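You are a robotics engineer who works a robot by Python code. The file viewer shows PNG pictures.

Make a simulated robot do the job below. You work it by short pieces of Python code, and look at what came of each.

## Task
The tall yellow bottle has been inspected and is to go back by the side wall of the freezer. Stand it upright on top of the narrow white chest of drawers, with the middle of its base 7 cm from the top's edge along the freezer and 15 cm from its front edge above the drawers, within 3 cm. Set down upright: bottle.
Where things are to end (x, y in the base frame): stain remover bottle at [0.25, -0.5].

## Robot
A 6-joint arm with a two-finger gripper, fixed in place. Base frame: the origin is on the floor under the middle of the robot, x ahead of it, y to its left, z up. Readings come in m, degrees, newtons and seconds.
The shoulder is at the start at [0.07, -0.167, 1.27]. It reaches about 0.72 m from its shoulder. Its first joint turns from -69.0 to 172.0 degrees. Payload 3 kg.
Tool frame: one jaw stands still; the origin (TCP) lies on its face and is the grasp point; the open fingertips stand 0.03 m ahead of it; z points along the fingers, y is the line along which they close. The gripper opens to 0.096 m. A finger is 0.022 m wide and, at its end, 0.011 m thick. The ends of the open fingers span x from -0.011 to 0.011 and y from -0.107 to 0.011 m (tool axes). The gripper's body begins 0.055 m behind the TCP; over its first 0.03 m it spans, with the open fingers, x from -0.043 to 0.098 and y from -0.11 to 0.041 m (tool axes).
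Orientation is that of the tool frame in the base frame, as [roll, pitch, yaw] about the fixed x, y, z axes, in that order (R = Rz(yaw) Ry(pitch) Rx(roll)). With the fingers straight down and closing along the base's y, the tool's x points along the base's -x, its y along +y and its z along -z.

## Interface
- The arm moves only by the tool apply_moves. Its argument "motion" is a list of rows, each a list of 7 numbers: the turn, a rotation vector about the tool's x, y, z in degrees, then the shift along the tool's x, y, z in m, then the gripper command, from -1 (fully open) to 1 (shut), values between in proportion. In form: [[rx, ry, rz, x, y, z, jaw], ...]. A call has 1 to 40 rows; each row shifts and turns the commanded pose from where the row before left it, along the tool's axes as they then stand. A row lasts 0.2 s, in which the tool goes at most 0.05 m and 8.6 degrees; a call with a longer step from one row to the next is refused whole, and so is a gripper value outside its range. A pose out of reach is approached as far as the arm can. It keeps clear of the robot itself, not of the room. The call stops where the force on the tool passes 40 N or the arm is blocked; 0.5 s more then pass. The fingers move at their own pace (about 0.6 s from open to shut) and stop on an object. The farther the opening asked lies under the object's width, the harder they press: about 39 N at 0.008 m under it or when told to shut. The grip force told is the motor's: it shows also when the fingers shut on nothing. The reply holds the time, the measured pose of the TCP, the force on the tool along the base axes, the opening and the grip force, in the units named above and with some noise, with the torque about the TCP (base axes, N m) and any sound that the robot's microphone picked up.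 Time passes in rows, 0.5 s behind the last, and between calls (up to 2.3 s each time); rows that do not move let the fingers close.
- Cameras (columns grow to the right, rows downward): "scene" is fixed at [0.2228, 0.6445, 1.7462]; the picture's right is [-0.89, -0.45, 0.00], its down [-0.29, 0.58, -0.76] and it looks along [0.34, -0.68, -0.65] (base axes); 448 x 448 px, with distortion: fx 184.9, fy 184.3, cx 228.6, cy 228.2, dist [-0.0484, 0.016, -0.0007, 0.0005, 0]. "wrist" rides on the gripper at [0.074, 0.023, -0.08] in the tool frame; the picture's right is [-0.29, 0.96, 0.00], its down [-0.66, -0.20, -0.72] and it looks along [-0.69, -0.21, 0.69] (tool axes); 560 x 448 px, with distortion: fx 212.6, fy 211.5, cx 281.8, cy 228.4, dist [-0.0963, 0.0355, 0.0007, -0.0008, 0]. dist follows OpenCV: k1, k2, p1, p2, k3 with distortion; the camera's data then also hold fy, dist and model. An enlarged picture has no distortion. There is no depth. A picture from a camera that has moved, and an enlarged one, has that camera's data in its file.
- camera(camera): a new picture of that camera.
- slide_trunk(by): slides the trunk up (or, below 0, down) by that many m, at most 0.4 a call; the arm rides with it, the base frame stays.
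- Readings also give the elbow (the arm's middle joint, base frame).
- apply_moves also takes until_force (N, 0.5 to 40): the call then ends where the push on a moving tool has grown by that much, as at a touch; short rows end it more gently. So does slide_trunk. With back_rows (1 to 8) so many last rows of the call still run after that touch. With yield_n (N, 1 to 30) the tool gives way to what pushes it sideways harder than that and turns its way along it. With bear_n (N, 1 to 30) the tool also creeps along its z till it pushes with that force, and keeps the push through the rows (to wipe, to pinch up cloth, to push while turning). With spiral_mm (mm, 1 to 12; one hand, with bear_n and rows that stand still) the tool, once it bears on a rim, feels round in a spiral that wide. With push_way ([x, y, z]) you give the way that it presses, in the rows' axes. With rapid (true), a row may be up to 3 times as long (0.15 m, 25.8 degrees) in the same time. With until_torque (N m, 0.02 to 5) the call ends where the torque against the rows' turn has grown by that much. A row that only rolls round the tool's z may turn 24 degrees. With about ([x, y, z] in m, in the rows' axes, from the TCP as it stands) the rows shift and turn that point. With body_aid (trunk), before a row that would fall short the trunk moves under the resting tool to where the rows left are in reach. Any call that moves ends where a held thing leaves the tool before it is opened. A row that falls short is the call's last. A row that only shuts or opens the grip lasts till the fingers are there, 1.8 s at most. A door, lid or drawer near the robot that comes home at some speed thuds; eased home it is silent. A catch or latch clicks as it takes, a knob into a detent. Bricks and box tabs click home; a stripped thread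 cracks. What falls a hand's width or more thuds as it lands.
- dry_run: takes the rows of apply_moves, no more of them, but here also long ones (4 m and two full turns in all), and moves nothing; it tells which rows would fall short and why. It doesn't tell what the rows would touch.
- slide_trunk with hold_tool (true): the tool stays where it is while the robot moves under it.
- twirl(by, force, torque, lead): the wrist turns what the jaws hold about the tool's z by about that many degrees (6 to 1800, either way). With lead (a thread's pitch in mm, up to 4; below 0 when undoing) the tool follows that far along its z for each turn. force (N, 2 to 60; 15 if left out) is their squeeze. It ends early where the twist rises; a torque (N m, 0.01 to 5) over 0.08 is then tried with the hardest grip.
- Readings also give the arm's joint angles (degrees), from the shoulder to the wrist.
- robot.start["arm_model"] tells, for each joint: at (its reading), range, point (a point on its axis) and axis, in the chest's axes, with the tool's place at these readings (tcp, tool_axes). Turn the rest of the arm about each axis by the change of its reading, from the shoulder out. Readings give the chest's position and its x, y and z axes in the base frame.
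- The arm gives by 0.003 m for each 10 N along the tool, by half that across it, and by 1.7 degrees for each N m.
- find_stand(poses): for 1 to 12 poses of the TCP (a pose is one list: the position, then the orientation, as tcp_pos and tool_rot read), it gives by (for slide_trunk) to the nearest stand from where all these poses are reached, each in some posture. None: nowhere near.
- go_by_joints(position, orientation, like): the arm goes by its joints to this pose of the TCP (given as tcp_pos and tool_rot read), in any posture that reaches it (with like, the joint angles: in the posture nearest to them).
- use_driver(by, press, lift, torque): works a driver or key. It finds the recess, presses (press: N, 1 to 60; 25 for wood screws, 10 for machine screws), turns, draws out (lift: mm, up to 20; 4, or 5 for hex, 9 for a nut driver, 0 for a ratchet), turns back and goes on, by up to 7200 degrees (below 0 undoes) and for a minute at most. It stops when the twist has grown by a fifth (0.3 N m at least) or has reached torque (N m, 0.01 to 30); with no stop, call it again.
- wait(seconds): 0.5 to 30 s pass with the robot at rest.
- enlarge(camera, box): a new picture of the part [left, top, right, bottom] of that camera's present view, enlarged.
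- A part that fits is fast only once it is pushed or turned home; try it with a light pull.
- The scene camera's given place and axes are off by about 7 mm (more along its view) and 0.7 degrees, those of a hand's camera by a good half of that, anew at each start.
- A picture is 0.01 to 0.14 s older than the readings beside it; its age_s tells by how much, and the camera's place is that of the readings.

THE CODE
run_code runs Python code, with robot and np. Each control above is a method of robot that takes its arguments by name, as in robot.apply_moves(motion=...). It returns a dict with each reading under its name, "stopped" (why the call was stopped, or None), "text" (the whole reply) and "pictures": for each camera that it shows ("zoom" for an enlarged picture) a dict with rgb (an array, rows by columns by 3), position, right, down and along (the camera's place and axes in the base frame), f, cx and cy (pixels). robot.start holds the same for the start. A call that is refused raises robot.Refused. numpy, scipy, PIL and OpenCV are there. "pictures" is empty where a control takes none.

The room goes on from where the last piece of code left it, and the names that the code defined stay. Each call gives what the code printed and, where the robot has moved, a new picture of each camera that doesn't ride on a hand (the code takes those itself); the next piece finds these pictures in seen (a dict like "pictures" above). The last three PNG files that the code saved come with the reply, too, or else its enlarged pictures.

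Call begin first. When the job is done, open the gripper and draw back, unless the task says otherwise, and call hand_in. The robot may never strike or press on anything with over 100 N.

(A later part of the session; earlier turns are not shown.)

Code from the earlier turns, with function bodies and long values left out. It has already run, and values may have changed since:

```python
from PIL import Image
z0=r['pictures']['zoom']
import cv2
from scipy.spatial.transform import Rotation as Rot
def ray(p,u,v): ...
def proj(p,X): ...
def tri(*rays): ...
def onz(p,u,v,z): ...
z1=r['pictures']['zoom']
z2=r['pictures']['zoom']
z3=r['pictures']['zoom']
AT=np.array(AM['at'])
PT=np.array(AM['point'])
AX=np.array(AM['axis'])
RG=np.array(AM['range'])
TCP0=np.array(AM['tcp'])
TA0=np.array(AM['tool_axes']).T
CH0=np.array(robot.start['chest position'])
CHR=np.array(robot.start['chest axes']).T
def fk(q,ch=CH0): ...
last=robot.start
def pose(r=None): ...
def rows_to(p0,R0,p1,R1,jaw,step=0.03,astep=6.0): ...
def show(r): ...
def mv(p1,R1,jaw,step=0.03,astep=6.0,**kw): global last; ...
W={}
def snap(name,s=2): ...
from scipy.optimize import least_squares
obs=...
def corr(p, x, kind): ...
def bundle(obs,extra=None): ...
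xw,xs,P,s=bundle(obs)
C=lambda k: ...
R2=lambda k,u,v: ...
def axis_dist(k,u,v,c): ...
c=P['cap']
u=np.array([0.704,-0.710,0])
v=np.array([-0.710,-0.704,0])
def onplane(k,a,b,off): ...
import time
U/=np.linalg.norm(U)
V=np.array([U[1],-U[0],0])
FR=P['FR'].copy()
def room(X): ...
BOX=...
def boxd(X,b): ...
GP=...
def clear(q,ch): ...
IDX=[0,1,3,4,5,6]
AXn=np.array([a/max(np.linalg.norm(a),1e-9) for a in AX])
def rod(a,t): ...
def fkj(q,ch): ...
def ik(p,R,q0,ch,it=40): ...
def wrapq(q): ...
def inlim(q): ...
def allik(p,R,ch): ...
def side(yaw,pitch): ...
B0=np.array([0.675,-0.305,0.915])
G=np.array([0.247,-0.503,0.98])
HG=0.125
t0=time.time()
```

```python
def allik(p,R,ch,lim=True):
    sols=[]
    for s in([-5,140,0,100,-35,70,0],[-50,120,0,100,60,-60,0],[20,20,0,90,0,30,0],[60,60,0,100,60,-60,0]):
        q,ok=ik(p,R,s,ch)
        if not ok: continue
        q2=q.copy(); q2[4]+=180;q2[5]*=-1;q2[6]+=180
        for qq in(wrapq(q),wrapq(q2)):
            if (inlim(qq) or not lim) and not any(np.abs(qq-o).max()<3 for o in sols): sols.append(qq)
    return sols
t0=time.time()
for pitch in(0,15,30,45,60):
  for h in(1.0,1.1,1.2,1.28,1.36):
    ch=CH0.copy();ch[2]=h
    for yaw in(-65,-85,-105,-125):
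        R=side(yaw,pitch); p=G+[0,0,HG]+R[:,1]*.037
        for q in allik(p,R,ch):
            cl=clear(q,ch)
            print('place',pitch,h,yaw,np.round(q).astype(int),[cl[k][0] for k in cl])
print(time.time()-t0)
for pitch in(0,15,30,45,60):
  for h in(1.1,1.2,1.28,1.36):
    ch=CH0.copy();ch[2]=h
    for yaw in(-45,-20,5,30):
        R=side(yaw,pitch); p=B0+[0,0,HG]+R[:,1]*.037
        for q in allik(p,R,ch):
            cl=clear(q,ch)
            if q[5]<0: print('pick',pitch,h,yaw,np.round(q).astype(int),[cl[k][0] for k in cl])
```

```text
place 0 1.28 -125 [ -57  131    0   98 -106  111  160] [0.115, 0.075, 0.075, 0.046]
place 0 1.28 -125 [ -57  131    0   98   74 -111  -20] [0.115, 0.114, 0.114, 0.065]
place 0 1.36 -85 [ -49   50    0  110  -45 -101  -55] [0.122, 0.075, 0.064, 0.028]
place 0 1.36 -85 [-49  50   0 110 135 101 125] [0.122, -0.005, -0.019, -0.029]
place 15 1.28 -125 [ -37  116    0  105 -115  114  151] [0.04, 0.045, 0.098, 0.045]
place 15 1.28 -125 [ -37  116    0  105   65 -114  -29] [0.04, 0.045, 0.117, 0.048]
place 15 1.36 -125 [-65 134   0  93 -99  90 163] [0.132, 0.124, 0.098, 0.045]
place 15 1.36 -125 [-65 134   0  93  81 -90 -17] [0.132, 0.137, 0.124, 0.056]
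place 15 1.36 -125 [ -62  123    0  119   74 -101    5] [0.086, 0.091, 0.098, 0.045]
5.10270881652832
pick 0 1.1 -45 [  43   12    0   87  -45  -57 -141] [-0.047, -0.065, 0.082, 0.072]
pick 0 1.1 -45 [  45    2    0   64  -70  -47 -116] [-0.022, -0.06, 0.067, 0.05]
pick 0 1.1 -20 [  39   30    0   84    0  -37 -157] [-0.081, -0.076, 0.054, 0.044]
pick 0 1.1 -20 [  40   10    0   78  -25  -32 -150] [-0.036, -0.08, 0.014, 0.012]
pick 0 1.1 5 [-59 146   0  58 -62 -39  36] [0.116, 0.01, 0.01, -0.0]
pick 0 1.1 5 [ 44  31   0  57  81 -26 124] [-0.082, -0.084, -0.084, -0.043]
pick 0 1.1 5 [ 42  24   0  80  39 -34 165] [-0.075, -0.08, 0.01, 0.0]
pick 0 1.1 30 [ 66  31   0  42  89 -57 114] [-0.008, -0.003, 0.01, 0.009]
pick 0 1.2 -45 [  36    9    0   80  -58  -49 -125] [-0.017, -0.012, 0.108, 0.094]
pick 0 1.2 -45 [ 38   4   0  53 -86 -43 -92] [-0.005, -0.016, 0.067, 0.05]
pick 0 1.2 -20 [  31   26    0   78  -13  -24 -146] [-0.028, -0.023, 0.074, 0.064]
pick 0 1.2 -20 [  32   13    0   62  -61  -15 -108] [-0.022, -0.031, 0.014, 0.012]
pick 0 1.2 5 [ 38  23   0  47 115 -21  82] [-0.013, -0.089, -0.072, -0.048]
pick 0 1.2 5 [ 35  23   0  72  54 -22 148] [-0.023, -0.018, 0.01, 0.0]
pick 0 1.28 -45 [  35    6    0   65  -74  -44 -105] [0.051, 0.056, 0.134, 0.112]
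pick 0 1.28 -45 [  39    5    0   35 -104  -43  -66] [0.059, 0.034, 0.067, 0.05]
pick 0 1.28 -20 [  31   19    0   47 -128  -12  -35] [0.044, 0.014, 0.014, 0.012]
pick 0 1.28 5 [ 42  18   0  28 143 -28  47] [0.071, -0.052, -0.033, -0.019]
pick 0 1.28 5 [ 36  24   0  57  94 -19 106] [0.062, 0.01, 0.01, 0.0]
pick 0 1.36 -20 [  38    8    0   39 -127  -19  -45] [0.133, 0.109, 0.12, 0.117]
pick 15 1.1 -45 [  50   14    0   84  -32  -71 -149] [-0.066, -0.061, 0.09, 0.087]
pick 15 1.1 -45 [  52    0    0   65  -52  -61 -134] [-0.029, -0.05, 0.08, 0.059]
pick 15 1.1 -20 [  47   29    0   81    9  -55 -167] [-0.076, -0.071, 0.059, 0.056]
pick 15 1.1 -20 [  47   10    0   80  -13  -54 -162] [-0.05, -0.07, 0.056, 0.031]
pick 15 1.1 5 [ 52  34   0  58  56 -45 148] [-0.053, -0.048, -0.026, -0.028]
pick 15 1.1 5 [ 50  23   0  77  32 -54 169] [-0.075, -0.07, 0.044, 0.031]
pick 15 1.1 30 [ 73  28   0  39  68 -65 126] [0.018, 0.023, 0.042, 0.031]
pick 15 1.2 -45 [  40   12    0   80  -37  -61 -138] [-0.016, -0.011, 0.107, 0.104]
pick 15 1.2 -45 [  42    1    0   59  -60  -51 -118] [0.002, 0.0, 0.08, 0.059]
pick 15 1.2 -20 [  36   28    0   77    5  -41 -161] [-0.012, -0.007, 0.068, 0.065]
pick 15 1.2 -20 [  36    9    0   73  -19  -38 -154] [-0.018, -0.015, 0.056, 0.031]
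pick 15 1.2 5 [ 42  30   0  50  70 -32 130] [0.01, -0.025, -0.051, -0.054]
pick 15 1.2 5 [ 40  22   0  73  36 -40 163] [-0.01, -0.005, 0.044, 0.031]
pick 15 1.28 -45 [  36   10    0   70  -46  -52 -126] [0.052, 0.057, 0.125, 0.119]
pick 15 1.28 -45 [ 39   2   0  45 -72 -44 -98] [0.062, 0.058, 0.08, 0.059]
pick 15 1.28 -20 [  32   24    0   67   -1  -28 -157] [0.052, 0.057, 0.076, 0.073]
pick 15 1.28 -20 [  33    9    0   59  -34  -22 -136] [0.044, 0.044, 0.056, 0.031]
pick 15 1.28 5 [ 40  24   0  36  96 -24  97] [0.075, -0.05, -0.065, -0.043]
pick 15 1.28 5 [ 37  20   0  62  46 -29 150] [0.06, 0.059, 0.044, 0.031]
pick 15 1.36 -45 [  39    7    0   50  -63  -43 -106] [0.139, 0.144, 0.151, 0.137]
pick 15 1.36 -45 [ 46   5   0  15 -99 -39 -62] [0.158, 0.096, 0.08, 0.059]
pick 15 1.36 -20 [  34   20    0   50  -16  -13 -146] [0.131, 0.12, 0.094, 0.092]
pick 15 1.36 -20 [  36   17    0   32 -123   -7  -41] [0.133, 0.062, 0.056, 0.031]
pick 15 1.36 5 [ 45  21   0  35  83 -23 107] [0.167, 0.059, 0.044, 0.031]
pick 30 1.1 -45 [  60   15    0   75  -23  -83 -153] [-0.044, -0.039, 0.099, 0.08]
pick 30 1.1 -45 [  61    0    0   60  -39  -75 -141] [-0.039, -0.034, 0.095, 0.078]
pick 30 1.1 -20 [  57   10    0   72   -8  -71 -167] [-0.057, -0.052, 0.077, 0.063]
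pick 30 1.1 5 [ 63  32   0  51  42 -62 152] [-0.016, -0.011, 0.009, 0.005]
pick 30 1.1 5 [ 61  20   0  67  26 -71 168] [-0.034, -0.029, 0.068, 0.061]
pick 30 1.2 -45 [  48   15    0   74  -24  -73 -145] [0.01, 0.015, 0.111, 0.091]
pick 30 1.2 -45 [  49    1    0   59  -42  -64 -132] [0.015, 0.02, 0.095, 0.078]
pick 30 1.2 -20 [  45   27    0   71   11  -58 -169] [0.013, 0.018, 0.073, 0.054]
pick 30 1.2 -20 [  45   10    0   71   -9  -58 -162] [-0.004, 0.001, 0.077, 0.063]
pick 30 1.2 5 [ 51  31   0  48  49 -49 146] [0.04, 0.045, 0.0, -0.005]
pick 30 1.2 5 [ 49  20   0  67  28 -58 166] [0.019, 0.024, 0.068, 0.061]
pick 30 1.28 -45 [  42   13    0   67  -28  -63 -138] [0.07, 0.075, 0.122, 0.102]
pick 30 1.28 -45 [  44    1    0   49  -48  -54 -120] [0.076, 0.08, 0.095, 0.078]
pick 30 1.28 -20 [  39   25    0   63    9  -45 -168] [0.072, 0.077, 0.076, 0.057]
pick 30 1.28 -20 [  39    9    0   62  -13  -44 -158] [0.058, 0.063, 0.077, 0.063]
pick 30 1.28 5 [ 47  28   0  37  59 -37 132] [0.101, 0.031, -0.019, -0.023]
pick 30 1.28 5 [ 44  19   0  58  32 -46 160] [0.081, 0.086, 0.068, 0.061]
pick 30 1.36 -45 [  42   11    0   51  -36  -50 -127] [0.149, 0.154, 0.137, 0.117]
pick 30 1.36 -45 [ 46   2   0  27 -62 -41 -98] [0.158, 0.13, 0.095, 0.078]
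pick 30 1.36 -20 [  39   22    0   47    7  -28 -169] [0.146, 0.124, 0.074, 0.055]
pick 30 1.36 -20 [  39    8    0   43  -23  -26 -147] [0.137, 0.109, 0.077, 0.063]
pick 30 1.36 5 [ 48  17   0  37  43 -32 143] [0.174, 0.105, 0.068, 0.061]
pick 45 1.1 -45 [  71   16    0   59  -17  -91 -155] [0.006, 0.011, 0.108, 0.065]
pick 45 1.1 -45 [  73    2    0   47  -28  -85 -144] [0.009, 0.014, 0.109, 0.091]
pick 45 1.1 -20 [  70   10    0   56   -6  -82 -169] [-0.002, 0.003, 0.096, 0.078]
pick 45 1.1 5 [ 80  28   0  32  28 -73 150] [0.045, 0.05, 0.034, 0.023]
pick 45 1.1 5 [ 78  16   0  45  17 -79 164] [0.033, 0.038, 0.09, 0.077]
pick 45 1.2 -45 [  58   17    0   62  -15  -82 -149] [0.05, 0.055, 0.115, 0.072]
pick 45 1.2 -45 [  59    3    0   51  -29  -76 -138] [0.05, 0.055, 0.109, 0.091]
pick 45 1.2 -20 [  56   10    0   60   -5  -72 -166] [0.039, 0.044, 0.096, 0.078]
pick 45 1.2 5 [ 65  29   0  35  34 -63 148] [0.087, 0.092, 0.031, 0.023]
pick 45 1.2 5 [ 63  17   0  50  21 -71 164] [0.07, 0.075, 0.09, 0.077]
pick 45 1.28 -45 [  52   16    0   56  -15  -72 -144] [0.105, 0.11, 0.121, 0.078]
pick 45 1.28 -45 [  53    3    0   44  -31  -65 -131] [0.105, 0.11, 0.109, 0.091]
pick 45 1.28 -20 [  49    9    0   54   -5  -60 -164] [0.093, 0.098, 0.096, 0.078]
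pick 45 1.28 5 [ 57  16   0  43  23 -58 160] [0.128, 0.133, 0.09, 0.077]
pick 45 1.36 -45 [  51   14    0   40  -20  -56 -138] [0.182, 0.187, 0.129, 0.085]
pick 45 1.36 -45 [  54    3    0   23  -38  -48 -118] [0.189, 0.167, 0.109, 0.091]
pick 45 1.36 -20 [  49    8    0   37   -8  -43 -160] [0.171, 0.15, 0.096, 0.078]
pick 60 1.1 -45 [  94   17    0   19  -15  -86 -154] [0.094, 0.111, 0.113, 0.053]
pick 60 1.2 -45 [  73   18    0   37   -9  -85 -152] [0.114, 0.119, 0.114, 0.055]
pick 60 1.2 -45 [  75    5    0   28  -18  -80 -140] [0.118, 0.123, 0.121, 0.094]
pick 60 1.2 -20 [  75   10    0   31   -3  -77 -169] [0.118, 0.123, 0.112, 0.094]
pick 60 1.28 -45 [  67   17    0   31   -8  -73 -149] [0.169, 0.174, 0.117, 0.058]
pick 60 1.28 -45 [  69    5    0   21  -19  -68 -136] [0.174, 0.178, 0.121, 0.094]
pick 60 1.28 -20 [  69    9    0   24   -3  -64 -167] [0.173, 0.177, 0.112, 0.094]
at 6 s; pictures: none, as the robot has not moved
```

```python
def brod(a,t):
    K=np.array([[0,-a[2],a[1]],[a[2],0,-a[0]],[-a[1],a[0],0]]); return np.eye(3)+np.sin(t)[:,None,None]*K+(1-np.cos(t))[:,None,None]*(K@K)
def bfk(Q,ch):
    n=len(Q);R=np.tile(CHR,(n,1,1)); t=np.tile(ch,(n,1)); pts=[];axs=[]
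    for i in IDX:
        pts.append(R@PT[i]+t); axs.append(R@AXn[i])
        Ri=brod(AXn[i],np.radians(Q[:,i]-AT[i])); t=t+np.einsum('nij,nj->ni',R,PT[i]-Ri@PT[i]); R=R@Ri
    p=R@TCP0+t; pts=np.stack(pts,1);axs=np.stack(axs,1)
    return p,R@TA0,np.concatenate([np.cross(axs,p[:,None]-pts),.25*axs],2).transpose(0,2,1)
rng=np.random.default_rng(0); SEED=rng.uniform(RG[:,0],RG[:,1],(48,7))
def allik(p,R,ch):
    Q=SEED.copy()
    for _ in range(35):
        pp,RR,J=bfk(Q,ch)
        e=np.concatenate([p-pp,.25*Rot.from_matrix(R@RR.transpose(0,2,1)).as_rotvec()],1)
        dq=np.degrees((J.transpose(0,2,1)@np.linalg.solve(J@J.transpose(0,2,1)+2e-5*np.eye(6),e[...,None]))[...,0])
        Q[:,IDX]+=dq*np.minimum(1,30/np.maximum(np.abs(dq).max(1,keepdims=True),1e-9))
    sols=[]
    for q,ee in zip(wrapq(Q),np.linalg.norm(e,axis=1)):
        if ee<3e-4 and inlim(q) and not any(np.abs(q-o).max()<3 for o in sols): sols.append(q)
    return sols
def marg(q): return float(np.min(np.minimum(q-RG[:,0],RG[:,1]-q)[IDX]))
t0=time.time()
for pitch in(0,15,30,45):
  for h in(1.0,1.1,1.2,1.28,1.36):
    ch=CH0.copy();ch[2]=h
    for yaw in(-55,-70,-85,-100,-115,-130,-145):
        R=side(yaw,pitch); p=G+[0,0,HG]+R[:,1]*.037
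        for q in allik(p,R,ch):
            cl=clear(q,ch); cv=[cl[k][0] for k in cl]
            if min(cv)>0.0: print('place',pitch,h,yaw,np.round(q).astype(int),cv,round(marg(q)))
print(time.time()-t0)
for h in(1.0,1.1,1.2,1.28,1.36):
    ch=CH0.copy();ch[2]=h
    for yaw in(-90,-135,180):
        R=side(yaw,90); p=G+[0,0,.255]+R[:,1]*.023
        for q in allik(p,R,ch):
            cl=clear(q,ch); cv=[cl[k][0] for k in cl]
            print('top',h,yaw,np.round(q).astype(int),cv,round(marg(q)))
```

```text
place 0 1.28 -115 [ -53  126    0  107 -118  114  161] [0.09, 0.075, 0.075, 0.04] 1
place 0 1.28 -130 [ -58  133    0   94 -100  110  158] [0.123, 0.075, 0.075, 0.05] 5
place 0 1.28 -145 [ -60  136    0  106  104 -111   -1] [0.14, 0.075, 0.075, 0.043] 4
place 0 1.28 -145 [-64 135   0  79 -87 112 153] [0.139, 0.075, 0.075, 0.043] 2
place 0 1.36 -85 [ -49   50    0  110  -45 -101  -55] [0.122, 0.075, 0.064, 0.028] 14
place 0 1.36 -100 [ -31   38    0  104  -50 -108  -69] [0.135, 0.075, 0.075, 0.032] 7
place 15 1.28 -130 [ -41  121    0  100 -107  111  153] [0.059, 0.064, 0.098, 0.048] 4
place 15 1.28 -145 [ -45  125    0  113   97 -111   -2] [0.079, 0.084, 0.098, 0.041] 4
place 15 1.28 -145 [-49 127   0  86 -90 109 152] [0.093, 0.098, 0.098, 0.041] 6
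place 15 1.36 -100 [ -40   54    0  119  -20 -115  -58] [0.093, 0.073, 0.084, 0.031] 0
place 15 1.36 -100 [ -57  118    0  114 -135  100  163] [0.06, 0.065, 0.084, 0.031] 9
place 15 1.36 -115 [ -60  109    0  124   53 -111    0] [0.029, 0.034, 0.098, 0.038] 4
place 15 1.36 -115 [ -63  131    0  101 -111   91  166] [0.118, 0.123, 0.098, 0.038] 3
place 15 1.36 -130 [-63 129   0 116  83 -97   5] [0.109, 0.114, 0.098, 0.048] 3
place 30 1.28 -145 [-30 113   0  92 -98 111 150] [0.027, 0.032, 0.118, 0.042] 4
place 30 1.36 -130 [ -43  100    0  121   64 -109   -6] [0.001, 0.006, 0.109, 0.049] 6
place 30 1.36 -130 [ -49  119    0   96 -103   91  156] [0.059, 0.064, 0.109, 0.049] 16
place 30 1.36 -145 [-52 123   0 111  94 -92   0] [0.075, 0.08, 0.118, 0.042] 14
place 30 1.36 -145 [-56 125   0  84 -85  90 155] [0.088, 0.093, 0.118, 0.042] 10
5.9074037075042725
at 6 s; pictures: none, as the robot has not moved
```

```python
t0=time.time()
for pitch in(10,20,30,40):
  for h in(1.05,1.12,1.2,1.28,1.36):
    ch=CH0.copy();ch[2]=h
    for yaw in(-30,-15,0,15,30,45):
        R=side(yaw,pitch); p=B0+[0,0,HG]+R[:,1]*.037
        for q in allik(p,R,ch):
            cl=clear(q,ch); cv=[cl[k][0] for k in cl]
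            if q[1]>90: print('pick',pitch,h,yaw,np.round(q).astype(int),cv,round(marg(q)))
print(time.time()-t0)
for pitch in(20,25,30,35):
  for h in(1.32,1.36):
    ch=CH0.copy();ch[2]=h
    for yaw in(-120,-135,-150,-165):
        R=side(yaw,pitch); p=G+[0,0,HG]+R[:,1]*.037
        for q in allik(p,R,ch):
            cl=clear(q,ch); cv=[cl[k][0] for k in cl]
            if min(cv)>0.0: print('place',pitch,h,yaw,np.round(q).astype(int),cv,round(marg(q)))
```

```text
5.494667053222656
place 20 1.32 -120 [ -41  114    0  107 -118  106  153] [0.036, 0.041, 0.106, 0.041] 9
place 20 1.32 -135 [ -46  116    0  119   81 -109   -1] [0.046, 0.051, 0.106, 0.052] 6
place 20 1.32 -135 [-51 125   0  93 -96  99 156] [0.086, 0.091, 0.106, 0.052] 15
place 20 1.32 -150 [-54 131   0 106 105 -98  -2] [0.111, 0.116, 0.106, 0.036] 12
place 20 1.32 -150 [-58 129   0  79 -81 100 153] [0.107, 0.112, 0.106, 0.036] 8
place 20 1.32 -165 [-62 138   0  89 123 -98  -8] [0.146, 0.14, 0.106, 0.022] 4
place 20 1.32 -165 [-65 131   0  64 -67 105 150] [0.119, 0.124, 0.106, 0.022] 1
place 20 1.36 -120 [ -54  107    0  124   57 -110   -2] [0.02, 0.025, 0.106, 0.041] 5
place 20 1.36 -120 [ -58  127    0  100 -108   91  162] [0.099, 0.104, 0.106, 0.041] 8
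place 20 1.36 -135 [-59 127   0 114  87 -94   3] [0.1, 0.105, 0.106, 0.052] 7
place 20 1.36 -135 [-63 132   0  87 -90  90 159] [0.122, 0.127, 0.106, 0.052] 3
place 20 1.36 -150 [-65 137   0 100 109 -88  -3] [0.149, 0.14, 0.106, 0.036] 1
place 25 1.32 -135 [ -44  120    0   95 -100  100  154] [0.059, 0.064, 0.113, 0.052] 15
place 25 1.32 -150 [-48 125   0 108 101 -99  -2] [0.083, 0.088, 0.113, 0.036] 16
place 25 1.32 -150 [-52 125   0  82 -83 100 154] [0.088, 0.093, 0.113, 0.036] 14
place 25 1.32 -165 [-56 134   0  93 121 -96  -6] [0.126, 0.131, 0.113, 0.022] 10
place 25 1.32 -165 [-60 128   0  67 -69 103 152] [0.103, 0.108, 0.113, 0.022] 6
place 25 1.36 -120 [ -51  120    0  103 -112   92  158] [0.063, 0.068, 0.103, 0.041] 14
place 25 1.36 -135 [-53 120   0 117  82 -97   1] [0.065, 0.07, 0.113, 0.052] 13
place 25 1.36 -135 [-58 127   0  90 -93  89 158] [0.099, 0.104, 0.113, 0.052] 8
place 25 1.36 -150 [-60 133   0 103 106 -88  -2] [0.124, 0.129, 0.113, 0.036] 6
place 25 1.36 -150 [-64 130   0  77 -77  91 154] [0.115, 0.12, 0.113, 0.036] 2
place 30 1.32 -135 [ -36  112    0   97 -105  104  151] [0.027, 0.032, 0.112, 0.053] 11
place 30 1.32 -150 [ -41  118    0  111   97 -102   -1] [0.051, 0.056, 0.119, 0.036] 13
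place 30 1.32 -150 [-46 121   0  84 -86  99 153] [0.065, 0.07, 0.119, 0.036] 16
place 30 1.32 -165 [-51 129   0  96 117 -96  -4] [0.102, 0.107, 0.12, 0.022] 15
place 30 1.32 -165 [-54 124   0  71 -71 101 153] [0.085, 0.09, 0.12, 0.022] 12
place 30 1.36 -120 [ -38  105    0  105 -122  100  150] [0.01, 0.015, 0.1, 0.041] 15
place 30 1.36 -135 [ -46  110    0  119   76 -102   -2] [0.026, 0.031, 0.112, 0.053] 13
place 30 1.36 -135 [-51 122   0  92 -96  90 156] [0.071, 0.076, 0.112, 0.053] 15
place 30 1.36 -150 [-54 127   0 106 101 -89  -1] [0.095, 0.1, 0.119, 0.036] 12
place 30 1.36 -150 [-58 126   0  80 -79  90 155] [0.095, 0.1, 0.119, 0.036] 8
place 30 1.36 -165 [-62 135   0  91 122 -87  -6] [0.135, 0.14, 0.12, 0.022] 4
place 30 1.36 -165 [-65 128   0  66 -65  94 152] [0.107, 0.112, 0.12, 0.022] 1
place 35 1.32 -150 [ -33  108    0  113   90 -108   -2] [0.014, 0.019, 0.115, 0.037] 7
place 35 1.32 -150 [-39 115   0  86 -90 101 153] [0.04, 0.045, 0.115, 0.037] 14
place 35 1.32 -165 [-44 124   0 100 113 -96  -2] [0.073, 0.078, 0.117, 0.023] 19
place 35 1.32 -165 [-48 120   0  74 -74 100 154] [0.065, 0.07, 0.117, 0.023] 15
place 35 1.36 -135 [ -43  114    0   95 -101   92  154] [0.038, 0.043, 0.108, 0.053] 18
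place 35 1.36 -150 [-47 119   0 109  96 -92  -1] [0.059, 0.064, 0.115, 0.037] 19
place 35 1.36 -150 [-52 121   0  82 -83  90 155] [0.071, 0.076, 0.115, 0.037] 14
place 35 1.36 -165 [-56 130   0  95 117 -86  -4] [0.109, 0.114, 0.117, 0.023] 10
place 35 1.36 -165 [-60 124   0  70 -68  92 154] [0.088, 0.093, 0.117, 0.023] 6
at 6 s; pictures: none, as the robot has not moved
```

```python
t0=time.time()
for HGx,rr,pitches in((0.125,.037,(0,15,30,45)),(0.235,.02,(0,20,40,60,90))):
 for pitch in pitches:
  for h in(0.8,0.88,0.96,1.04,1.12,1.2,1.28):
    ch=CH0.copy();ch[2]=h
    for yaw in(-20,0,20,40,60):
        R=side(yaw,pitch); p=B0+[0,0,HGx]+R[:,1]*rr
        for q in allik(p,R,ch):
            if q[1]>90:
                cl=clear(q,ch); cv=[cl[k][0] for k in cl]
                print('pick',HGx,pitch,h,yaw,np.round(q).astype(int),cv,round(marg(q)))
print(time.time()-t0)
```

```text
pick 0.125 0 1.04 0 [-48 146   0  65 -57 -30  29] [0.081, 0.01, 0.01, -0.0] 1
pick 0.125 0 1.12 0 [-61 146   0  63 -49 -40  23] [0.132, 0.01, 0.01, -0.0] 1
pick 0.235 0 1.2 0 [-55 147   0  68 -47 -38  20] [0.177, 0.12, 0.12, 0.11] 0
13.581783056259155
at 6 s; pictures: none, as the robot has not moved
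```

```python
t0=time.time()
for HGx in(0.145,):
 for pitch in (10,15,20,25,30):
  for h in(0.98,1.04,1.1,1.16):
    ch=CH0.copy();ch[2]=h
    for yaw in(-8,-4,0,4,8,12):
        R=side(yaw,pitch); p=B0+[0,0,HGx]+R[:,1]*.037
        for q in allik(p,R,ch):
            if q[1]>90:
                cl=clear(q,ch); cv=[cl[k][0] for k in cl]
                print('pick',HGx,pitch,h,yaw,np.round(q).astype(int),cv,round(marg(q),1))
print(time.time()-t0)
def P6(p,R): return [*map(float,p),*map(float,Rot.from_matrix(R).as_euler('xyz',degrees=True))]
for pitch,y1,y2 in((15,0,-130),(20,0,-135),(0,-20,-90),(5,-20,-90)):
    Ra=side(y1,pitch);Rb=side(y2,pitch)
    a=P6(B0+[0,0,.14]+Ra[:,1]*.037,Ra);b=P6(G+[0,0,.14]+Rb[:,1]*.037,Rb)
    print(pitch,robot.find_stand(poses=[a])['text'],'|',robot.find_stand(poses=[b])['text'],'|',robot.find_stand(poses=[a,b])['text'])
```

```text
pick 0.145 10 1.1 -8 [-48 146   0  72 -35 -23   8] [0.134, 0.063, 0.057, 0.04] 0.7
pick 0.145 10 1.1 -4 [-49 147   0  67 -53 -21  26] [0.133, 0.063, 0.056, 0.04] 0.0
pick 0.145 10 1.16 -8 [-57 147   0  71 -34 -31   8] [0.175, 0.063, 0.057, 0.04] 0.1
pick 0.145 10 1.16 -4 [-58 147   0  66 -46 -29  20] [0.174, 0.063, 0.056, 0.04] 0.1
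4.498459100723267
15 by: -0.1 | by: -0.4 | by: None
20 by: -0.1 | by: -0.4 | by: None
solution.py:74: UserWarning: Gimbal lock detected. Setting third angle to zero since it is not possible to uniquely determine all angles.
0 by: -0.2 | by: -0.4 | by: -0.4
5 by: -0.2 | by: -0.4 | by: -0.4
at 6 s; pictures: scene
```

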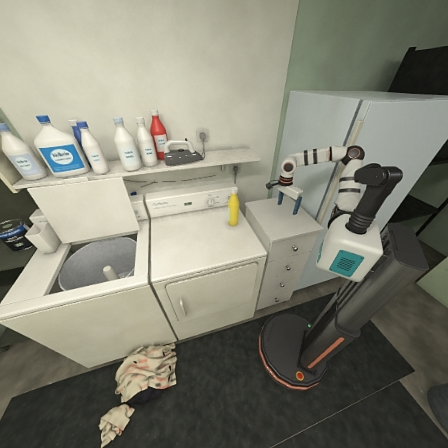

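```python
t0=time.time()
for pitch in(0,10,20):
  for h in(0.7,0.8,0.88,0.96):
    ch=CH0.copy();ch[2]=h
    for yaw in(-70,-90,-110,-130,-150):
        R=side(yaw,pitch); p=G+[0,0,.14]+R[:,1]*.037
        for q in allik(p,R,ch):
            cl=clear(q,ch); cv=[cl[k][0] for k in cl]
            print('place',pitch,h,yaw,np.round(q).astype(int),cv,round(marg(q)))
for pitch in(0,5,10,15):
  for h in(1.30,1.36):
    ch=CH0.copy();ch[2]=h
    for yaw in(-70,-80,-90,-100,-110,-120,-135,-150):
        R=side(yaw,pitch); p=G+[0,0,.14]+R[:,1]*.037
        for q in allik(p,R,ch):
            cl=clear(q,ch); cv=[cl[k][0] for k in cl]
            print('place',pitch,h,yaw,np.round(q).astype(int),cv,round(marg(q)))
print(time.time()-t0)
```

```text
0  41  61  85  13] [-0.043, -0.077, 0.09, 0.05] 30
place 0 0.8 -70 [107  34   0  94 -37 -99 161] [-0.117, -0.112, 0.039, 0.028] 11
place 0 0.8 -70 [  47  140    0   90 -115   77   42] [0.101, 0.049, 0.039, 0.028] 7
place 0 0.8 -70 [  49  123    0  112   46  -92 -124] [0.04, 0.008, 0.039, 0.028] 23
place 0 0.8 -90 [100  47   0 110 135 104 -24] [-0.129, -0.124, 0.072, 0.029] 11
place 0 0.8 -90 [102  29   0  88 -61 -89 170] [-0.117, -0.112, 0.072, 0.029] 2
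place 0 0.8 -90 [  34  133    0  110   45 -104 -110] [0.047, 0.02, 0.072, 0.029] 11
place 0 0.8 -110 [ 96  34   0 104 104  91 -19] [-0.126, -0.121, 0.09, 0.037] 24
place 0 0.8 -130 [97 26  0 89 76 86 -4] [-0.116, -0.12, 0.09, 0.05] 29
place 0 0.8 -130 [ 101   29    0   61 -102  -89 -160] [-0.117, -0.121, 0.09, 0.05] 12
place 0 0.8 -150 [106  23   0  62  52  93  14] [-0.103, -0.11, 0.09, 0.038] 22
place 0 0.8 -150 [ 110   30    0   36 -121 -101 -143] [-0.11, -0.105, 0.09, 0.038] 14
place 0 0.88 -90 [  43  133    0  110 -135  104   60] [0.076, 0.055, 0.072, 0.029] 11
place 0 0.88 -110 [  22  146    0   99 -129  114   74] [0.09, 0.077, 0.09, 0.037] 1
place 0 0.88 -110 [ 74  56   0 121 120 112 -12] [-0.131, -0.126, 0.09, 0.037] 3
place 0 0.88 -130 [ 76  38   0 108  87  98  -7] [-0.133, -0.135, 0.09, 0.05] 17
place 0 0.88 -130 [  79   37    0   81  -91  -97 -162] [-0.133, -0.13, 0.09, 0.05] 10
place 0 0.88 -150 [  86   37    0   61 -108 -104 -150] [-0.133, -0.128, 0.09, 0.038] 11
place 0 0.88 -150 [83 32  0 87 62 98  7] [-0.128, -0.123, 0.09, 0.038] 17
place 0 0.96 -130 [  57   48    0   94  -79 -112 -158] [-0.124, -0.119, 0.09, 0.05] 3
place 0 0.96 -150 [  65   45    0   75  -96 -114 -150] [-0.13, -0.125, 0.09, 0.038] 1
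place 0 0.96 -150 [ 61  42   0 101  71 111   4] [-0.126, -0.121, 0.09, 0.038] 4
place 10 0.7 -70 [139  28   0  67 129  98 -31] [-0.051, -0.046, 0.038, 0.028] 17
place 10 0.7 -70 [143  19   0  41 -59 -88 170] [-0.023, -0.025, 0.038, 0.028] 2
place 10 0.7 -90 [134  22   0  66 106  91 -21] [-0.051, -0.053, 0.071, 0.028] 24
place 10 0.7 -110 [135  17   0  51  82  88  -3] [-0.037, -0.056, 0.099, 0.035] 27
place 10 0.7 -110 [ 142   18    0   14 -100  -90 -153] [-0.021, -0.045, 0.099, 0.035] 12
place 10 0.8 -70 [ 116   29    0   83  -45 -103  160] [-0.1, -0.095, 0.038, 0.028] 12
place 10 0.8 -70 [  40  145    0   80 -103   79   36] [0.104, 0.068, 0.038, 0.028] 2
place 10 0.8 -70 [  43  135    0  105   66  -89 -122] [0.075, 0.045, 0.038, 0.028] 12
place 10 0.8 -90 [108  38   0 102 122 106 -28] [-0.119, -0.114, 0.071, 0.028] 9
place 10 0.8 -90 [110  26   0  78 -66 -95 171] [-0.103, -0.098, 0.071, 0.028] 1
place 10 0.8 -90 [  30  143    0  103   63 -101 -108] [0.074, 0.053, 0.071, 0.028] 4
place 10 0.8 -110 [104  28   0  95  96  95 -19] [-0.113, -0.109, 0.099, 0.035] 20
place 10 0.8 -130 [107  23   0  78  72  93  -1] [-0.101, -0.102, 0.106, 0.049] 22
place 10 0.8 -130 [ 110   26    0   50 -103  -97 -156] [-0.103, -0.098, 0.106, 0.049] 16
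place 10 0.8 -150 [118  21   0  46  51 104  20] [-0.082, -0.077, 0.106, 0.036] 11
place 10 0.8 -150 [ 125   27    0   13 -119 -113 -133] [-0.08, -0.075, 0.106, 0.036] 2
place 10 0.88 -70 [  59  123    0  103 -124   96   39] [0.06, 0.039, 0.038, 0.028] 19
place 10 0.88 -90 [  38  140    0  100 -121  101   61] [0.095, 0.083, 0.071, 0.028] 7
place 10 0.88 -110 [ 84  45   0 115 109 112 -18] [-0.136, -0.131, 0.099, 0.035] 3
place 10 0.88 -130 [ 85  33   0 101  82 102  -7] [-0.129, -0.124, 0.106, 0.049] 13
place 10 0.88 -130 [  88   34    0   73  -93 -102 -162] [-0.129, -0.124, 0.106, 0.049] 10
place 10 0.88 -150 [  95   34    0   52 -108 -110 -147] [-0.115, -0.11, 0.106, 0.036] 5
place 10 0.88 -150 [ 91  29   0  79  60 104   9] [-0.123, -0.118, 0.106, 0.036] 11
place 10 0.96 -130 [  66   43    0   89  -81 -114 -160] [-0.13, -0.125, 0.106, 0.049] 1
place 20 0.7 -70 [153  24   0  44 118  99 -24] [-0.007, -0.013, 0.036, 0.021] 16
place 20 0.7 -90 [167  18   0   7  94  92   5] [0.05, 0.026, 0.068, 0.028] 3
place 20 0.7 -90 [149  19   0  40  99  96 -11] [-0.005, -0.017, 0.068, 0.028] 19
place 20 0.8 -70 [ 124   27    0   70  -52 -106  161] [-0.082, -0.077, 0.036, 0.021] 9
place 20 0.8 -70 [  36  144    0   95   82  -87 -125] [0.093, 0.072, 0.036, 0.021] 3
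place 20 0.8 -90 [115  32   0  92 112 109 -29] [-0.103, -0.098, 0.068, 0.028] 6
place 20 0.8 -110 [113  25   0  84  90 101 -16] [-0.096, -0.091, 0.095, 0.035] 14
place 20 0.8 -110 [ 116   23    0   55  -87 -100 -170] [-0.089, -0.084, 0.095, 0.035] 2
place 20 0.8 -130 [116  21   0  65  69 101   3] [-0.084, -0.079, 0.115, 0.048] 14
place 20 0.8 -130 [ 121   24    0   35 -103 -106 -150] [-0.083, -0.078, 0.115, 0.048] 9
place 20 0.88 -70 [  49  133    0   92 -110   94   39] [0.081, 0.072, 0.036, 0.021] 14
place 20 0.88 -70 [  53  116    0  116   59 -109 -123] [0.023, 0.014, 0.036, 0.021] 6
place 20 0.88 -90 [  98   34    0   91  -59 -110  171] [-0.104, -0.099, 0.068, 0.028] 1
place 20 0.88 -90 [  34  143    0   90 -110  101   57] [0.1, 0.1, 0.068, 0.028] 4
place 20 0.88 -90 [  37  130    0  114   63 -115 -103] [0.051, 0.053, 0.068, 0.028] 0
place 20 0.88 -110 [ 92  38   0 107 101 114 -20] [-0.125, -0.12, 0.095, 0.035] 1
place 20 0.88 -130 [  97   31    0   65  -93 -109 -160] [-0.107, -0.102, 0.115, 0.048] 6
place 20 0.88 -130 [ 94  30   0  93  78 107  -6] [-0.119, -0.114, 0.115, 0.048] 8
place 20 0.88 -150 [100  27   0  71  60 111  11] [-0.092, -0.087, 0.121, 0.036] 4
place 0 1.3 -120 [ -57  130    0  102 -110  111  162] [0.11, 0.09, 0.09, 0.043] 4
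place 0 1.3 -135 [ -58  130    0  115   91 -114    3] [0.112, 0.09, 0.09, 0.054] 1
place 0 1.3 -135 [-61 135   0  88 -95 110 157] [0.133, 0.09, 0.09, 0.054] 5
place 0 1.3 -150 [ -64  139    0  100  110 -109   -4] [0.155, 0.09, 0.09, 0.038] 2
place 0 1.36 -90 [ -46   51    0  112  -42 -107  -59] [0.115, 0.085, 0.072, 0.029] 8
place 0 1.36 -100 [ -33   41    0  107  -47 -111  -69] [0.125, 0.09, 0.087, 0.032] 4
place 5 1.3 -120 [ -50  126    0  105 -113  111  159] [0.087, 0.092, 0.098, 0.042] 4
place 5 1.3 -135 [ -53  126    0  117   88 -115    2] [0.089, 0.094, 0.098, 0.053] 0
place 5 1.3 -135 [-57 132   0  91 -96 108 156] [0.118, 0.107, 0.098, 0.053] 7
place 5 1.3 -150 [ -59  137    0  102  109 -108   -3] [0.141, 0.106, 0.098, 0.037] 7
place 5 1.3 -150 [-63 134   0  76 -83 111 151] [0.133, 0.107, 0.098, 0.037] 3
place 5 1.36 -90 [ -62  117    0  118 -149  110  166] [0.06, 0.065, 0.071, 0.029] 4
place 5 1.36 -90 [ -52   61    0  118  -28 -111  -51] [0.083, 0.066, 0.071, 0.029] 4
place 5 1.36 -100 [ -35   45    0  112  -38 -113  -68] [0.115, 0.093, 0.086, 0.032] 2
place 10 1.3 -120 [ -43  120    0  107 -117  112  155] [0.057, 0.062, 0.106, 0.041] 3
place 10 1.3 -135 [-51 129   0  93 -97 108 155] [0.099, 0.104, 0.106, 0.053] 7
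place 10 1.3 -150 [ -55  134    0  105  107 -107   -3] [0.123, 0.123, 0.106, 0.036] 8
place 10 1.3 -150 [-58 132   0  78 -83 109 152] [0.119, 0.123, 0.106, 0.036] 6
place 10 1.36 -100 [ -59  121    0  113 -133  103  166] [0.076, 0.081, 0.085, 0.031] 6
place 10 1.36 -110 [ -63  130    0  105 -117   97  168] [0.115, 0.12, 0.099, 0.035] 3
place 10 1.36 -120 [ -61  119    0  122   67 -109    5] [0.068, 0.073, 0.106, 0.041] 5
place 10 1.36 -120 [ -65  134    0   97 -104   95  166] [0.133, 0.123, 0.106, 0.041] 1
place 10 1.36 -135 [-65 135   0 111  93 -97   4] [0.137, 0.123, 0.106, 0.053] 1
place 15 1.3 -135 [ -46  125    0   95 -100  108  154] [0.078, 0.083, 0.113, 0.052] 7
place 15 1.3 -150 [ -49  130    0  107  105 -107   -3] [0.102, 0.107, 0.113, 0.036] 8
place 15 1.3 -150 [-53 129   0  80 -84 108 152] [0.103, 0.108, 0.113, 0.036] 7
place 15 1.36 -110 [ -55  123    0  108 -121   98  163] [0.08, 0.085, 0.097, 0.035] 9
place 15 1.36 -120 [ -55  110    0  124   60 -113    0] [0.032, 0.037, 0.109, 0.041] 2
place 15 1.36 -120 [ -59  129    0  100 -107   94  163] [0.109, 0.114, 0.109, 0.041] 7
place 15 1.36 -135 [-60 130   0 114  89 -98   3] [0.111, 0.116, 0.113, 0.052] 6
place 15 1.36 -135 [-64 133   0  87 -90  94 159] [0.129, 0.134, 0.113, 0.052] 2
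5.426435232162476
at 6 s; pictures: none, as the robot has not moved
```

```python
HG=0.14
print('pick J2/J1/J4/J5/J6')
for pitch in(0,5,10,15):
  for h in(1.04,1.08,1.12,1.16):
    ch=CH0.copy();ch[2]=h; out=[]
    q=np.array([-48,146,0,72,-35,-23,8.])
    for yaw in(-20,-15,-10,-5,0,5):
        R=side(yaw,pitch); p=B0+[0,0,HG]+R[:,1]*.037
        q1,ok=ik(p,R,q,ch,80)
        out.append('%d:%.1f(%d,%d,%d,%d)'%(yaw,q1[1],q1[0],q1[3],q1[4],q1[5]) if ok else '--')
    print(pitch,h,*out)
print('place')
for pitch in(5,10,15):
  for h in(1.28,1.31,1.34):
    ch=CH0.copy();ch[2]=h
    for seed in([-55,134,0,105,107,-107,-3],[-51,129,0,93,-97,108,155]):
      out=[]
      for yaw in(-120,-130,-140,-150):
        R=side(yaw,pitch); p=G+[0,0,HG]+R[:,1]*.037
        q1,ok=ik(p,R,seed,ch,80)
        out.append('%d:(%d,%d,%d,%d,%d) %.3f'%(yaw,q1[0],q1[1],q1[3],q1[4],q1[5],clear(q1,ch)['upper'][0]) if ok else '--')
      print(pitch,h,*out)
```

```text
pick J2/J1/J4/J5/J6
0 1.04 -20:150.0(-43,84,-2,-41) -15:147.6(-43,80,-13,-36) -10:146.1(-44,75,-26,-32) -5:145.6(-45,70,-42,-28) 0:146.2(-46,64,-59,-27) 5:147.1(-48,58,-73,-29)
0 1.08 -20:150.0(-49,83,-4,-45) -15:147.7(-49,80,-15,-41) -10:146.1(-49,75,-26,-37) -5:145.4(-50,70,-40,-34) 0:145.5(-51,64,-54,-33) 5:146.1(-53,58,-66,-34)
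0 1.12 -20:150.6(-55,82,-6,-49) -15:148.3(-55,78,-15,-46) -10:146.7(-56,74,-26,-42) -5:145.8(-56,69,-38,-39) 0:145.7(-58,63,-50,-38) 5:146.0(-60,57,-61,-39)
0 1.16 -20:151.7(-62,79,-6,-53) -15:149.5(-62,75,-16,-49) -10:147.9(-63,71,-26,-46) -5:146.9(-64,66,-36,-44) 0:146.6(-65,61,-47,-43) 5:146.7(-67,55,-57,-43)
5 1.04 -20:150.1(-41,84,1,-35) -15:147.7(-41,80,-10,-30) -10:146.3(-42,75,-26,-24) -5:146.7(-43,68,-48,-20) 0:148.1(-44,62,-70,-20) 5:149.1(-46,57,-85,-24)
5 1.08 -20:149.9(-46,84,-1,-39) -15:147.6(-47,80,-12,-34) -10:146.1(-47,75,-26,-30) -5:145.8(-48,69,-43,-26) 0:146.5(-49,63,-61,-26) 5:147.5(-51,58,-76,-28)
5 1.12 -20:150.3(-52,83,-3,-43) -15:148.0(-53,79,-14,-39) -10:146.5(-53,74,-27,-35) -5:145.9(-54,69,-41,-32) 0:146.1(-55,63,-55,-31) 5:146.8(-57,57,-68,-32)
5 1.16 -20:151.3(-59,80,-5,-47) -15:149.0(-59,77,-15,-43) -10:147.5(-60,72,-26,-39) -5:146.7(-61,67,-39,-37) 0:146.6(-62,61,-51,-36) 5:147.0(-64,55,-63,-37)
10 1.04 -20:150.6(-39,84,7,-29) -15:148.1(-40,80,-5,-23) -10:147.0(-40,73,-27,-16) -5:149.6(-41,64,-66,-12) 0:151.7(-43,59,-90,-14) 5:152.1(-45,55,-101,-20)
10 1.08 -20:150.1(-44,84,2,-33) -15:147.7(-45,80,-9,-28) -10:146.4(-45,74,-27,-22) -5:147.1(-46,67,-51,-18) 0:148.8(-47,61,-74,-19) 5:149.8(-49,56,-89,-23)
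10 1.12 -20:150.3(-50,83,0,-37) -15:147.9(-50,79,-12,-32) -10:146.6(-51,74,-27,-27) -5:146.5(-52,68,-45,-24) 0:147.5(-53,62,-64,-24) 5:148.4(-55,56,-79,-26)
10 1.16 -20:151.0(-57,81,-3,-40) -15:148.7(-57,77,-14,-36) -10:147.3(-57,72,-27,-32) -5:146.9(-58,67,-42,-29) 0:147.3(-60,61,-58,-29) 5:148.1(-61,55,-71,-30)
15 1.04 -20:151.5(-38,84,16,-24) -15:148.8(-39,80,2,-17) -10:148.6(-40,69,-36,-7) -5:157.4(-40,62,-111,-5) 0:156.4(-42,59,-116,-11) 5:155.4(-44,54,-120,-18)
15 1.08 -20:150.6(-43,84,9,-27) -15:148.1(-43,80,-4,-21) -10:147.2(-44,72,-28,-14) -5:151.1(-45,63,-75,-10) 0:152.8(-46,59,-96,-13) 5:152.9(-48,55,-106,-19)
15 1.12 -20:150.4(-48,83,3,-31) -15:148.1(-49,79,-9,-25) -10:147.1(-49,73,-28,-19) -5:148.3(-50,65,-56,-16) 0:150.2(-51,60,-80,-17) 5:151.0(-53,55,-93,-22)
15 1.16 -20:150.9(-55,81,0,-34) -15:148.7(-55,77,-12,-29) -10:147.6(-55,71,-28,-24) -5:147.8(-56,65,-49,-21) 0:149.0(-58,59,-69,-22) 5:149.9(-59,54,-83,-25)
place
5 1.28 -120:(-39,89,127,37,-142) -0.005 -130:(-43,112,123,74,-128) 0.033 -140:(-48,126,114,93,-116) 0.089 -150:(-53,133,104,106,-112) 0.124
5 1.28 -120:(-42,120,107,-118,117) 0.059 -130:(-48,127,97,-104,113) 0.091 -140:(-52,130,88,-94,112) 0.109 -150:(-57,132,78,-85,114) 0.121
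5 1.31 -120:(-50,105,126,57,-128) 0.015 -130:(-53,122,120,81,-115) 0.077 -140:(-57,132,111,97,-108) 0.122 -150:(-62,138,100,109,-105) 0.149
5 1.31 -120:(-54,128,102,-110,107) 0.100 -130:(-57,131,93,-99,106) 0.119 -140:(-61,134,84,-89,106) 0.131 -150:(-65,135,74,-81,109) 0.138
5 1.34 -120:(-60,119,122,67,-115) 0.067 -130:(-62,130,115,86,-105) 0.118 -140:(-66,138,106,100,-100) 0.152 -150:(-70,142,96,112,-99) 0.170
5 1.34 -120:(-64,134,97,-105,100) 0.134 -130:(-66,136,89,-94,100) 0.144 -140:(-69,137,79,-85,101) 0.150 -150:(-73,137,69,-76,104) 0.154
10 1.28 -120:(-31,77,126,20,-144) 0.012 -130:(-36,103,124,68,-132) 0.007 -140:(-43,121,116,91,-118) 0.065 -150:(-49,130,106,105,-111) 0.106
10 1.28 -120:(-32,111,110,-125,121) 0.024 -130:(-42,123,99,-106,113) 0.069 -140:(-47,127,90,-95,112) 0.092 -150:(-52,130,80,-86,113) 0.107
10 1.31 -120:(-43,94,127,47,-132) -0.006 -130:(-47,115,122,76,-118) 0.048 -140:(-52,128,113,94,-108) 0.099 -150:(-57,135,103,107,-104) 0.132
10 1.31 -120:(-47,122,105,-114,108) 0.072 -130:(-52,128,96,-101,105) 0.099 -140:(-56,131,86,-90,105) 0.115 -150:(-60,132,76,-81,107) 0.125
10 1.34 -120:(-54,110,124,61,-118) 0.033 -130:(-57,125,118,82,-106) 0.091 -140:(-61,134,109,97,-100) 0.132 -150:(-65,139,99,110,-98) 0.157
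10 1.34 -120:(-58,129,100,-107,99) 0.111 -130:(-61,133,91,-96,98) 0.127 -140:(-64,134,82,-86,99) 0.136 -150:(-68,135,72,-77,102) 0.142
15 1.28 -- -130:(-28,91,125,57,-139) -0.007 -140:(-37,115,118,87,-120) 0.039 -150:(-43,126,109,103,-112) 0.085
15 1.28 -- -130:(-35,117,101,-109,115) 0.044 -140:(-42,124,92,-97,112) 0.073 -150:(-48,127,82,-87,112) 0.090
15 1.31 -120:(-34,80,126,31,-137) 0.006 -130:(-40,106,123,70,-123) 0.015 -140:(-46,122,115,91,-110) 0.072 -150:(-52,131,106,105,-104) 0.112
15 1.31 -120:(-38,114,108,-119,112) 0.036 -130:(-46,123,98,-103,106) 0.075 -140:(-51,127,88,-92,105) 0.096 -150:(-55,129,79,-82,106) 0.109
15 1.34 -120:(-47,100,126,52,-122) 0.001 -130:(-51,118,120,77,-109) 0.059 -140:(-56,129,112,94,-100) 0.107 -150:(-60,136,102,108,-97) 0.139
15 1.34 -120:(-51,124,103,-111,100) 0.083 -130:(-56,129,94,-98,98) 0.105 -140:(-59,131,85,-88,98) 0.119 -150:(-64,132,75,-78,100) 0.128
at 6 s; pictures: none, as the robot has not moved
```

```python
PITCH=7; HG=0.148; YP=-8; HP=1.11
Rp=side(YP,PITCH); dP=np.array([np.cos(np.radians(YP)),np.sin(np.radians(YP)),0])
ch=CH0.copy(); ch[2]=HP
q=np.array([-48,146,0,72,-35,-23,8.])
for back in(0,0.02,0.04,0.07,0.10,0.13):
    p=B0+[0,0,HG]+Rp[:,1]*.046-dP*back
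    q,ok=ik(p,Rp,q,ch,80); print(back,ok,np.round(q,1),clear(q,ch))
qpre=q.copy(); ppre=p.copy()
qn=np.array(last['joint angles']); ch[2]=1.33
for t in np.linspace(0,1,9):
    qq=qn+(qpre-qn)*t; pp,RR,_=fk(qq,ch); print(round(t,2),pp,RR[:,2],clear(qq,ch))
```

```text
0 True [-50.2 145.    0.   71.6 -36.4 -27.7   8.3] {'upper': (0.138, 'chest'), 'fore': (0.056, 'chest'), 'wrist': (0.051, 'chest'), 'hand': (0.037, 'chest')}
0.02 True [-46.  141.3   0.   79.5 -33.6 -30.5   0.3] {'upper': (0.141, 'chest'), 'fore': (0.056, 'chest'), 'wrist': (0.049, 'chest'), 'hand': (0.037, 'chest')}
0.04 True [-42.  137.2   0.   86.7 -31.6 -32.9  -7.3] {'upper': (0.121, 'freezer'), 'fore': (0.056, 'chest'), 'wrist': (0.047, 'chest'), 'hand': (0.037, 'chest')}
0.07 True [-36.2 129.6   0.   96.6 -29.  -35.7 -19.4] {'upper': (0.085, 'freezer'), 'fore': (0.056, 'chest'), 'wrist': (0.044, 'chest'), 'hand': (0.037, 'chest')}
0.1 True [-30.1 119.5   0.  105.9 -26.1 -37.6 -34.1] {'upper': (0.045, 'freezer'), 'fore': (0.05, 'freezer'), 'wrist': (0.044, 'chest'), 'hand': (0.037, 'chest')}
0.13 True [-23.  105.2   0.  115.  -21.  -39.1 -54.7] {'upper': (0.006, 'freezer'), 'fore': (0.011, 'freezer'), 'wrist': (0.044, 'chest'), 'hand': (0.037, 'chest')}
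0.0 [ 0.3643 -0.2315  1.2903] [ 0.0001 -0.001  -1.    ] {'upper': (0.112, 'freezer'), 'fore': (0.117, 'freezer'), 'wrist': (0.309, 'freezer'), 'hand': (0.28, 'chest')}
0.12 [ 0.4017 -0.2155  1.2756] [ 0.1788  0.1515 -0.9722] {'upper': (0.093, 'freezer'), 'fore': (0.098, 'freezer'), 'wrist': (0.302, 'freezer'), 'hand': (0.256, 'chest')}
0.25 [ 0.4374 -0.2035  1.2699] [ 0.3554  0.2781 -0.8924] {'upper': (0.077, 'freezer'), 'fore': (0.082, 'freezer'), 'wrist': (0.295, 'freezer'), 'hand': (0.245, 'chest')}
0.38 [ 0.4704 -0.1992  1.2714] [ 0.5252  0.3591 -0.7715] {'upper': (0.062, 'freezer'), 'fore': (0.067, 'freezer'), 'wrist': (0.288, 'freezer'), 'hand': (0.252, 'chest')}
0.5 [ 0.4995 -0.2051  1.2771] [ 0.6815  0.3806 -0.6251] {'upper': (0.048, 'freezer'), 'fore': (0.053, 'freezer'), 'wrist': (0.281, 'freezer'), 'hand': (0.272, 'chest')}
0.62 [ 0.5229 -0.2224  1.284 ] [ 0.8156  0.3361 -0.471 ] {'upper': (0.036, 'freezer'), 'fore': (0.041, 'freezer'), 'wrist': (0.273, 'freezer'), 'hand': (0.277, 'chest')}
0.75 [ 0.5388 -0.2509  1.2889] [ 0.9173  0.2273 -0.327 ] {'upper': (0.024, 'freezer'), 'fore': (0.029, 'freezer'), 'wrist': (0.265, 'freezer'), 'hand': (0.28, 'chest')}
0.88 [ 0.545  -0.2886  1.2891] [ 0.9762  0.0638 -0.2074] {'upper': (0.014, 'freezer'), 'fore': (0.019, 'freezer'), 'wrist': (0.257, 'freezer'), 'hand': (0.27, 'chest')}
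1.0 [ 0.5399 -0.3325  1.283 ] [ 0.9829 -0.1381 -0.1219] {'upper': (0.006, 'freezer'), 'fore': (0.011, 'freezer'), 'wrist': (0.248, 'freezer'), 'hand': (0.257, 'chest')}
at 6 s; pictures: none, as the robot has not moved
```

```python
ch[2]=HP
ppre=B0+[0,0,HG]+Rp[:,1]*.047-dP*0.075
qpre,ok=ik(ppre,Rp,[-36,130,0,97,-29,-36,-19],ch,80); print(qpre,ok)
last=robot.slide_trunk(by=0.055); show(last)
h=last['chest position'][2]
pt=ppre+[0,0,h-HP]
qn=np.array(last['joint angles']); ch[2]=h
print(min(min(v[0] for v in clear(qn+(qpre-qn)*t,ch).values()) for t in np.linspace(0,1,15)))
a=P6(pt,Rp); print(a)
try:
    last=robot.go_by_joints(position=a[:3],orientation=a[3:],like=[float(x) for x in qpre]); show(last); print(last['text'])
except robot.Refused as e: print('refused',e)
snap('w4')
r=robot.enlarge(camera='scene',box=[215,120,375,280]); Image.fromarray(r['pictures']['zoom']['rgb']).resize((896,896),Image.LANCZOS).save('z.png')
```

```text
[-35.1192 127.9245   0.      98.0592 -28.777  -35.8977 -21.5642] True
{'stopped': None, 'tcp_pos': [0.3649, -0.2343, 1.2926], 'tool_rot': [-179.9, -0.1, 60.4], 'contact_force': [0.7, -0.6, -0.2], 'ft_torque': [-0.03, 0.01, -0.01], 'finger_gap': 0.096, 'gripper_force': 0.1, 'joint angles': [-5.5, 146.5, 0.0, 105.7, -35.4, 71.5, -51.3], 'elbow': [0.1164, -0.312, 1.5386], 'chest position': [0.0, -0.0042, 1.3302]}
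0.078
[0.5941887590992592, -0.3411046166588489, 1.2832, 180.0, -83.0, -7.999999999999998]
{'stopped': None, 'tcp_pos': [0.5954, -0.3411, 1.2825], 'tool_rot': [-178.4, -82.6, -9.6], 'contact_force': [-0.2, 0.2, -0.2], 'ft_torque': [-0.01, -0.01, 0.0], 'finger_gap': 0.096, 'gripper_force': 0.0, 'joint angles': [-35.8, 128.5, 0.0, 98.3, -28.3, -36.6, -21.3], 'elbow': [0.1897, -0.3702, 1.4407], 'chest position': [0.0004, -0.0046, 1.3302]}
clock: 9.6
tcp_pos: [0.5954, -0.3411, 1.2825]
tool_rot: [-178.4, -82.6, -9.6]
contact_force: [-0.2, 0.2, -0.2]
ft_torque: [-0.01, -0.01, 0.0]
finger_gap: 0.096
gripper_force: 0.0
joint angles: [-35.8, 128.5, 0.0, 98.3, -28.3, -36.6, -21.3]
elbow: [0.1897, -0.3702, 1.4407]
trunk travel left (down, up): [-0.902, 0.038]
chest position: [0.0004, -0.0046, 1.3302]
chest axes: [[1.0, 0.0, -0.0008], [0.0, 1.0, 0.0025], [0.0008, -0.0025, 1.0]]
at 10 s; pictures: scene, w4.png, z.png
```

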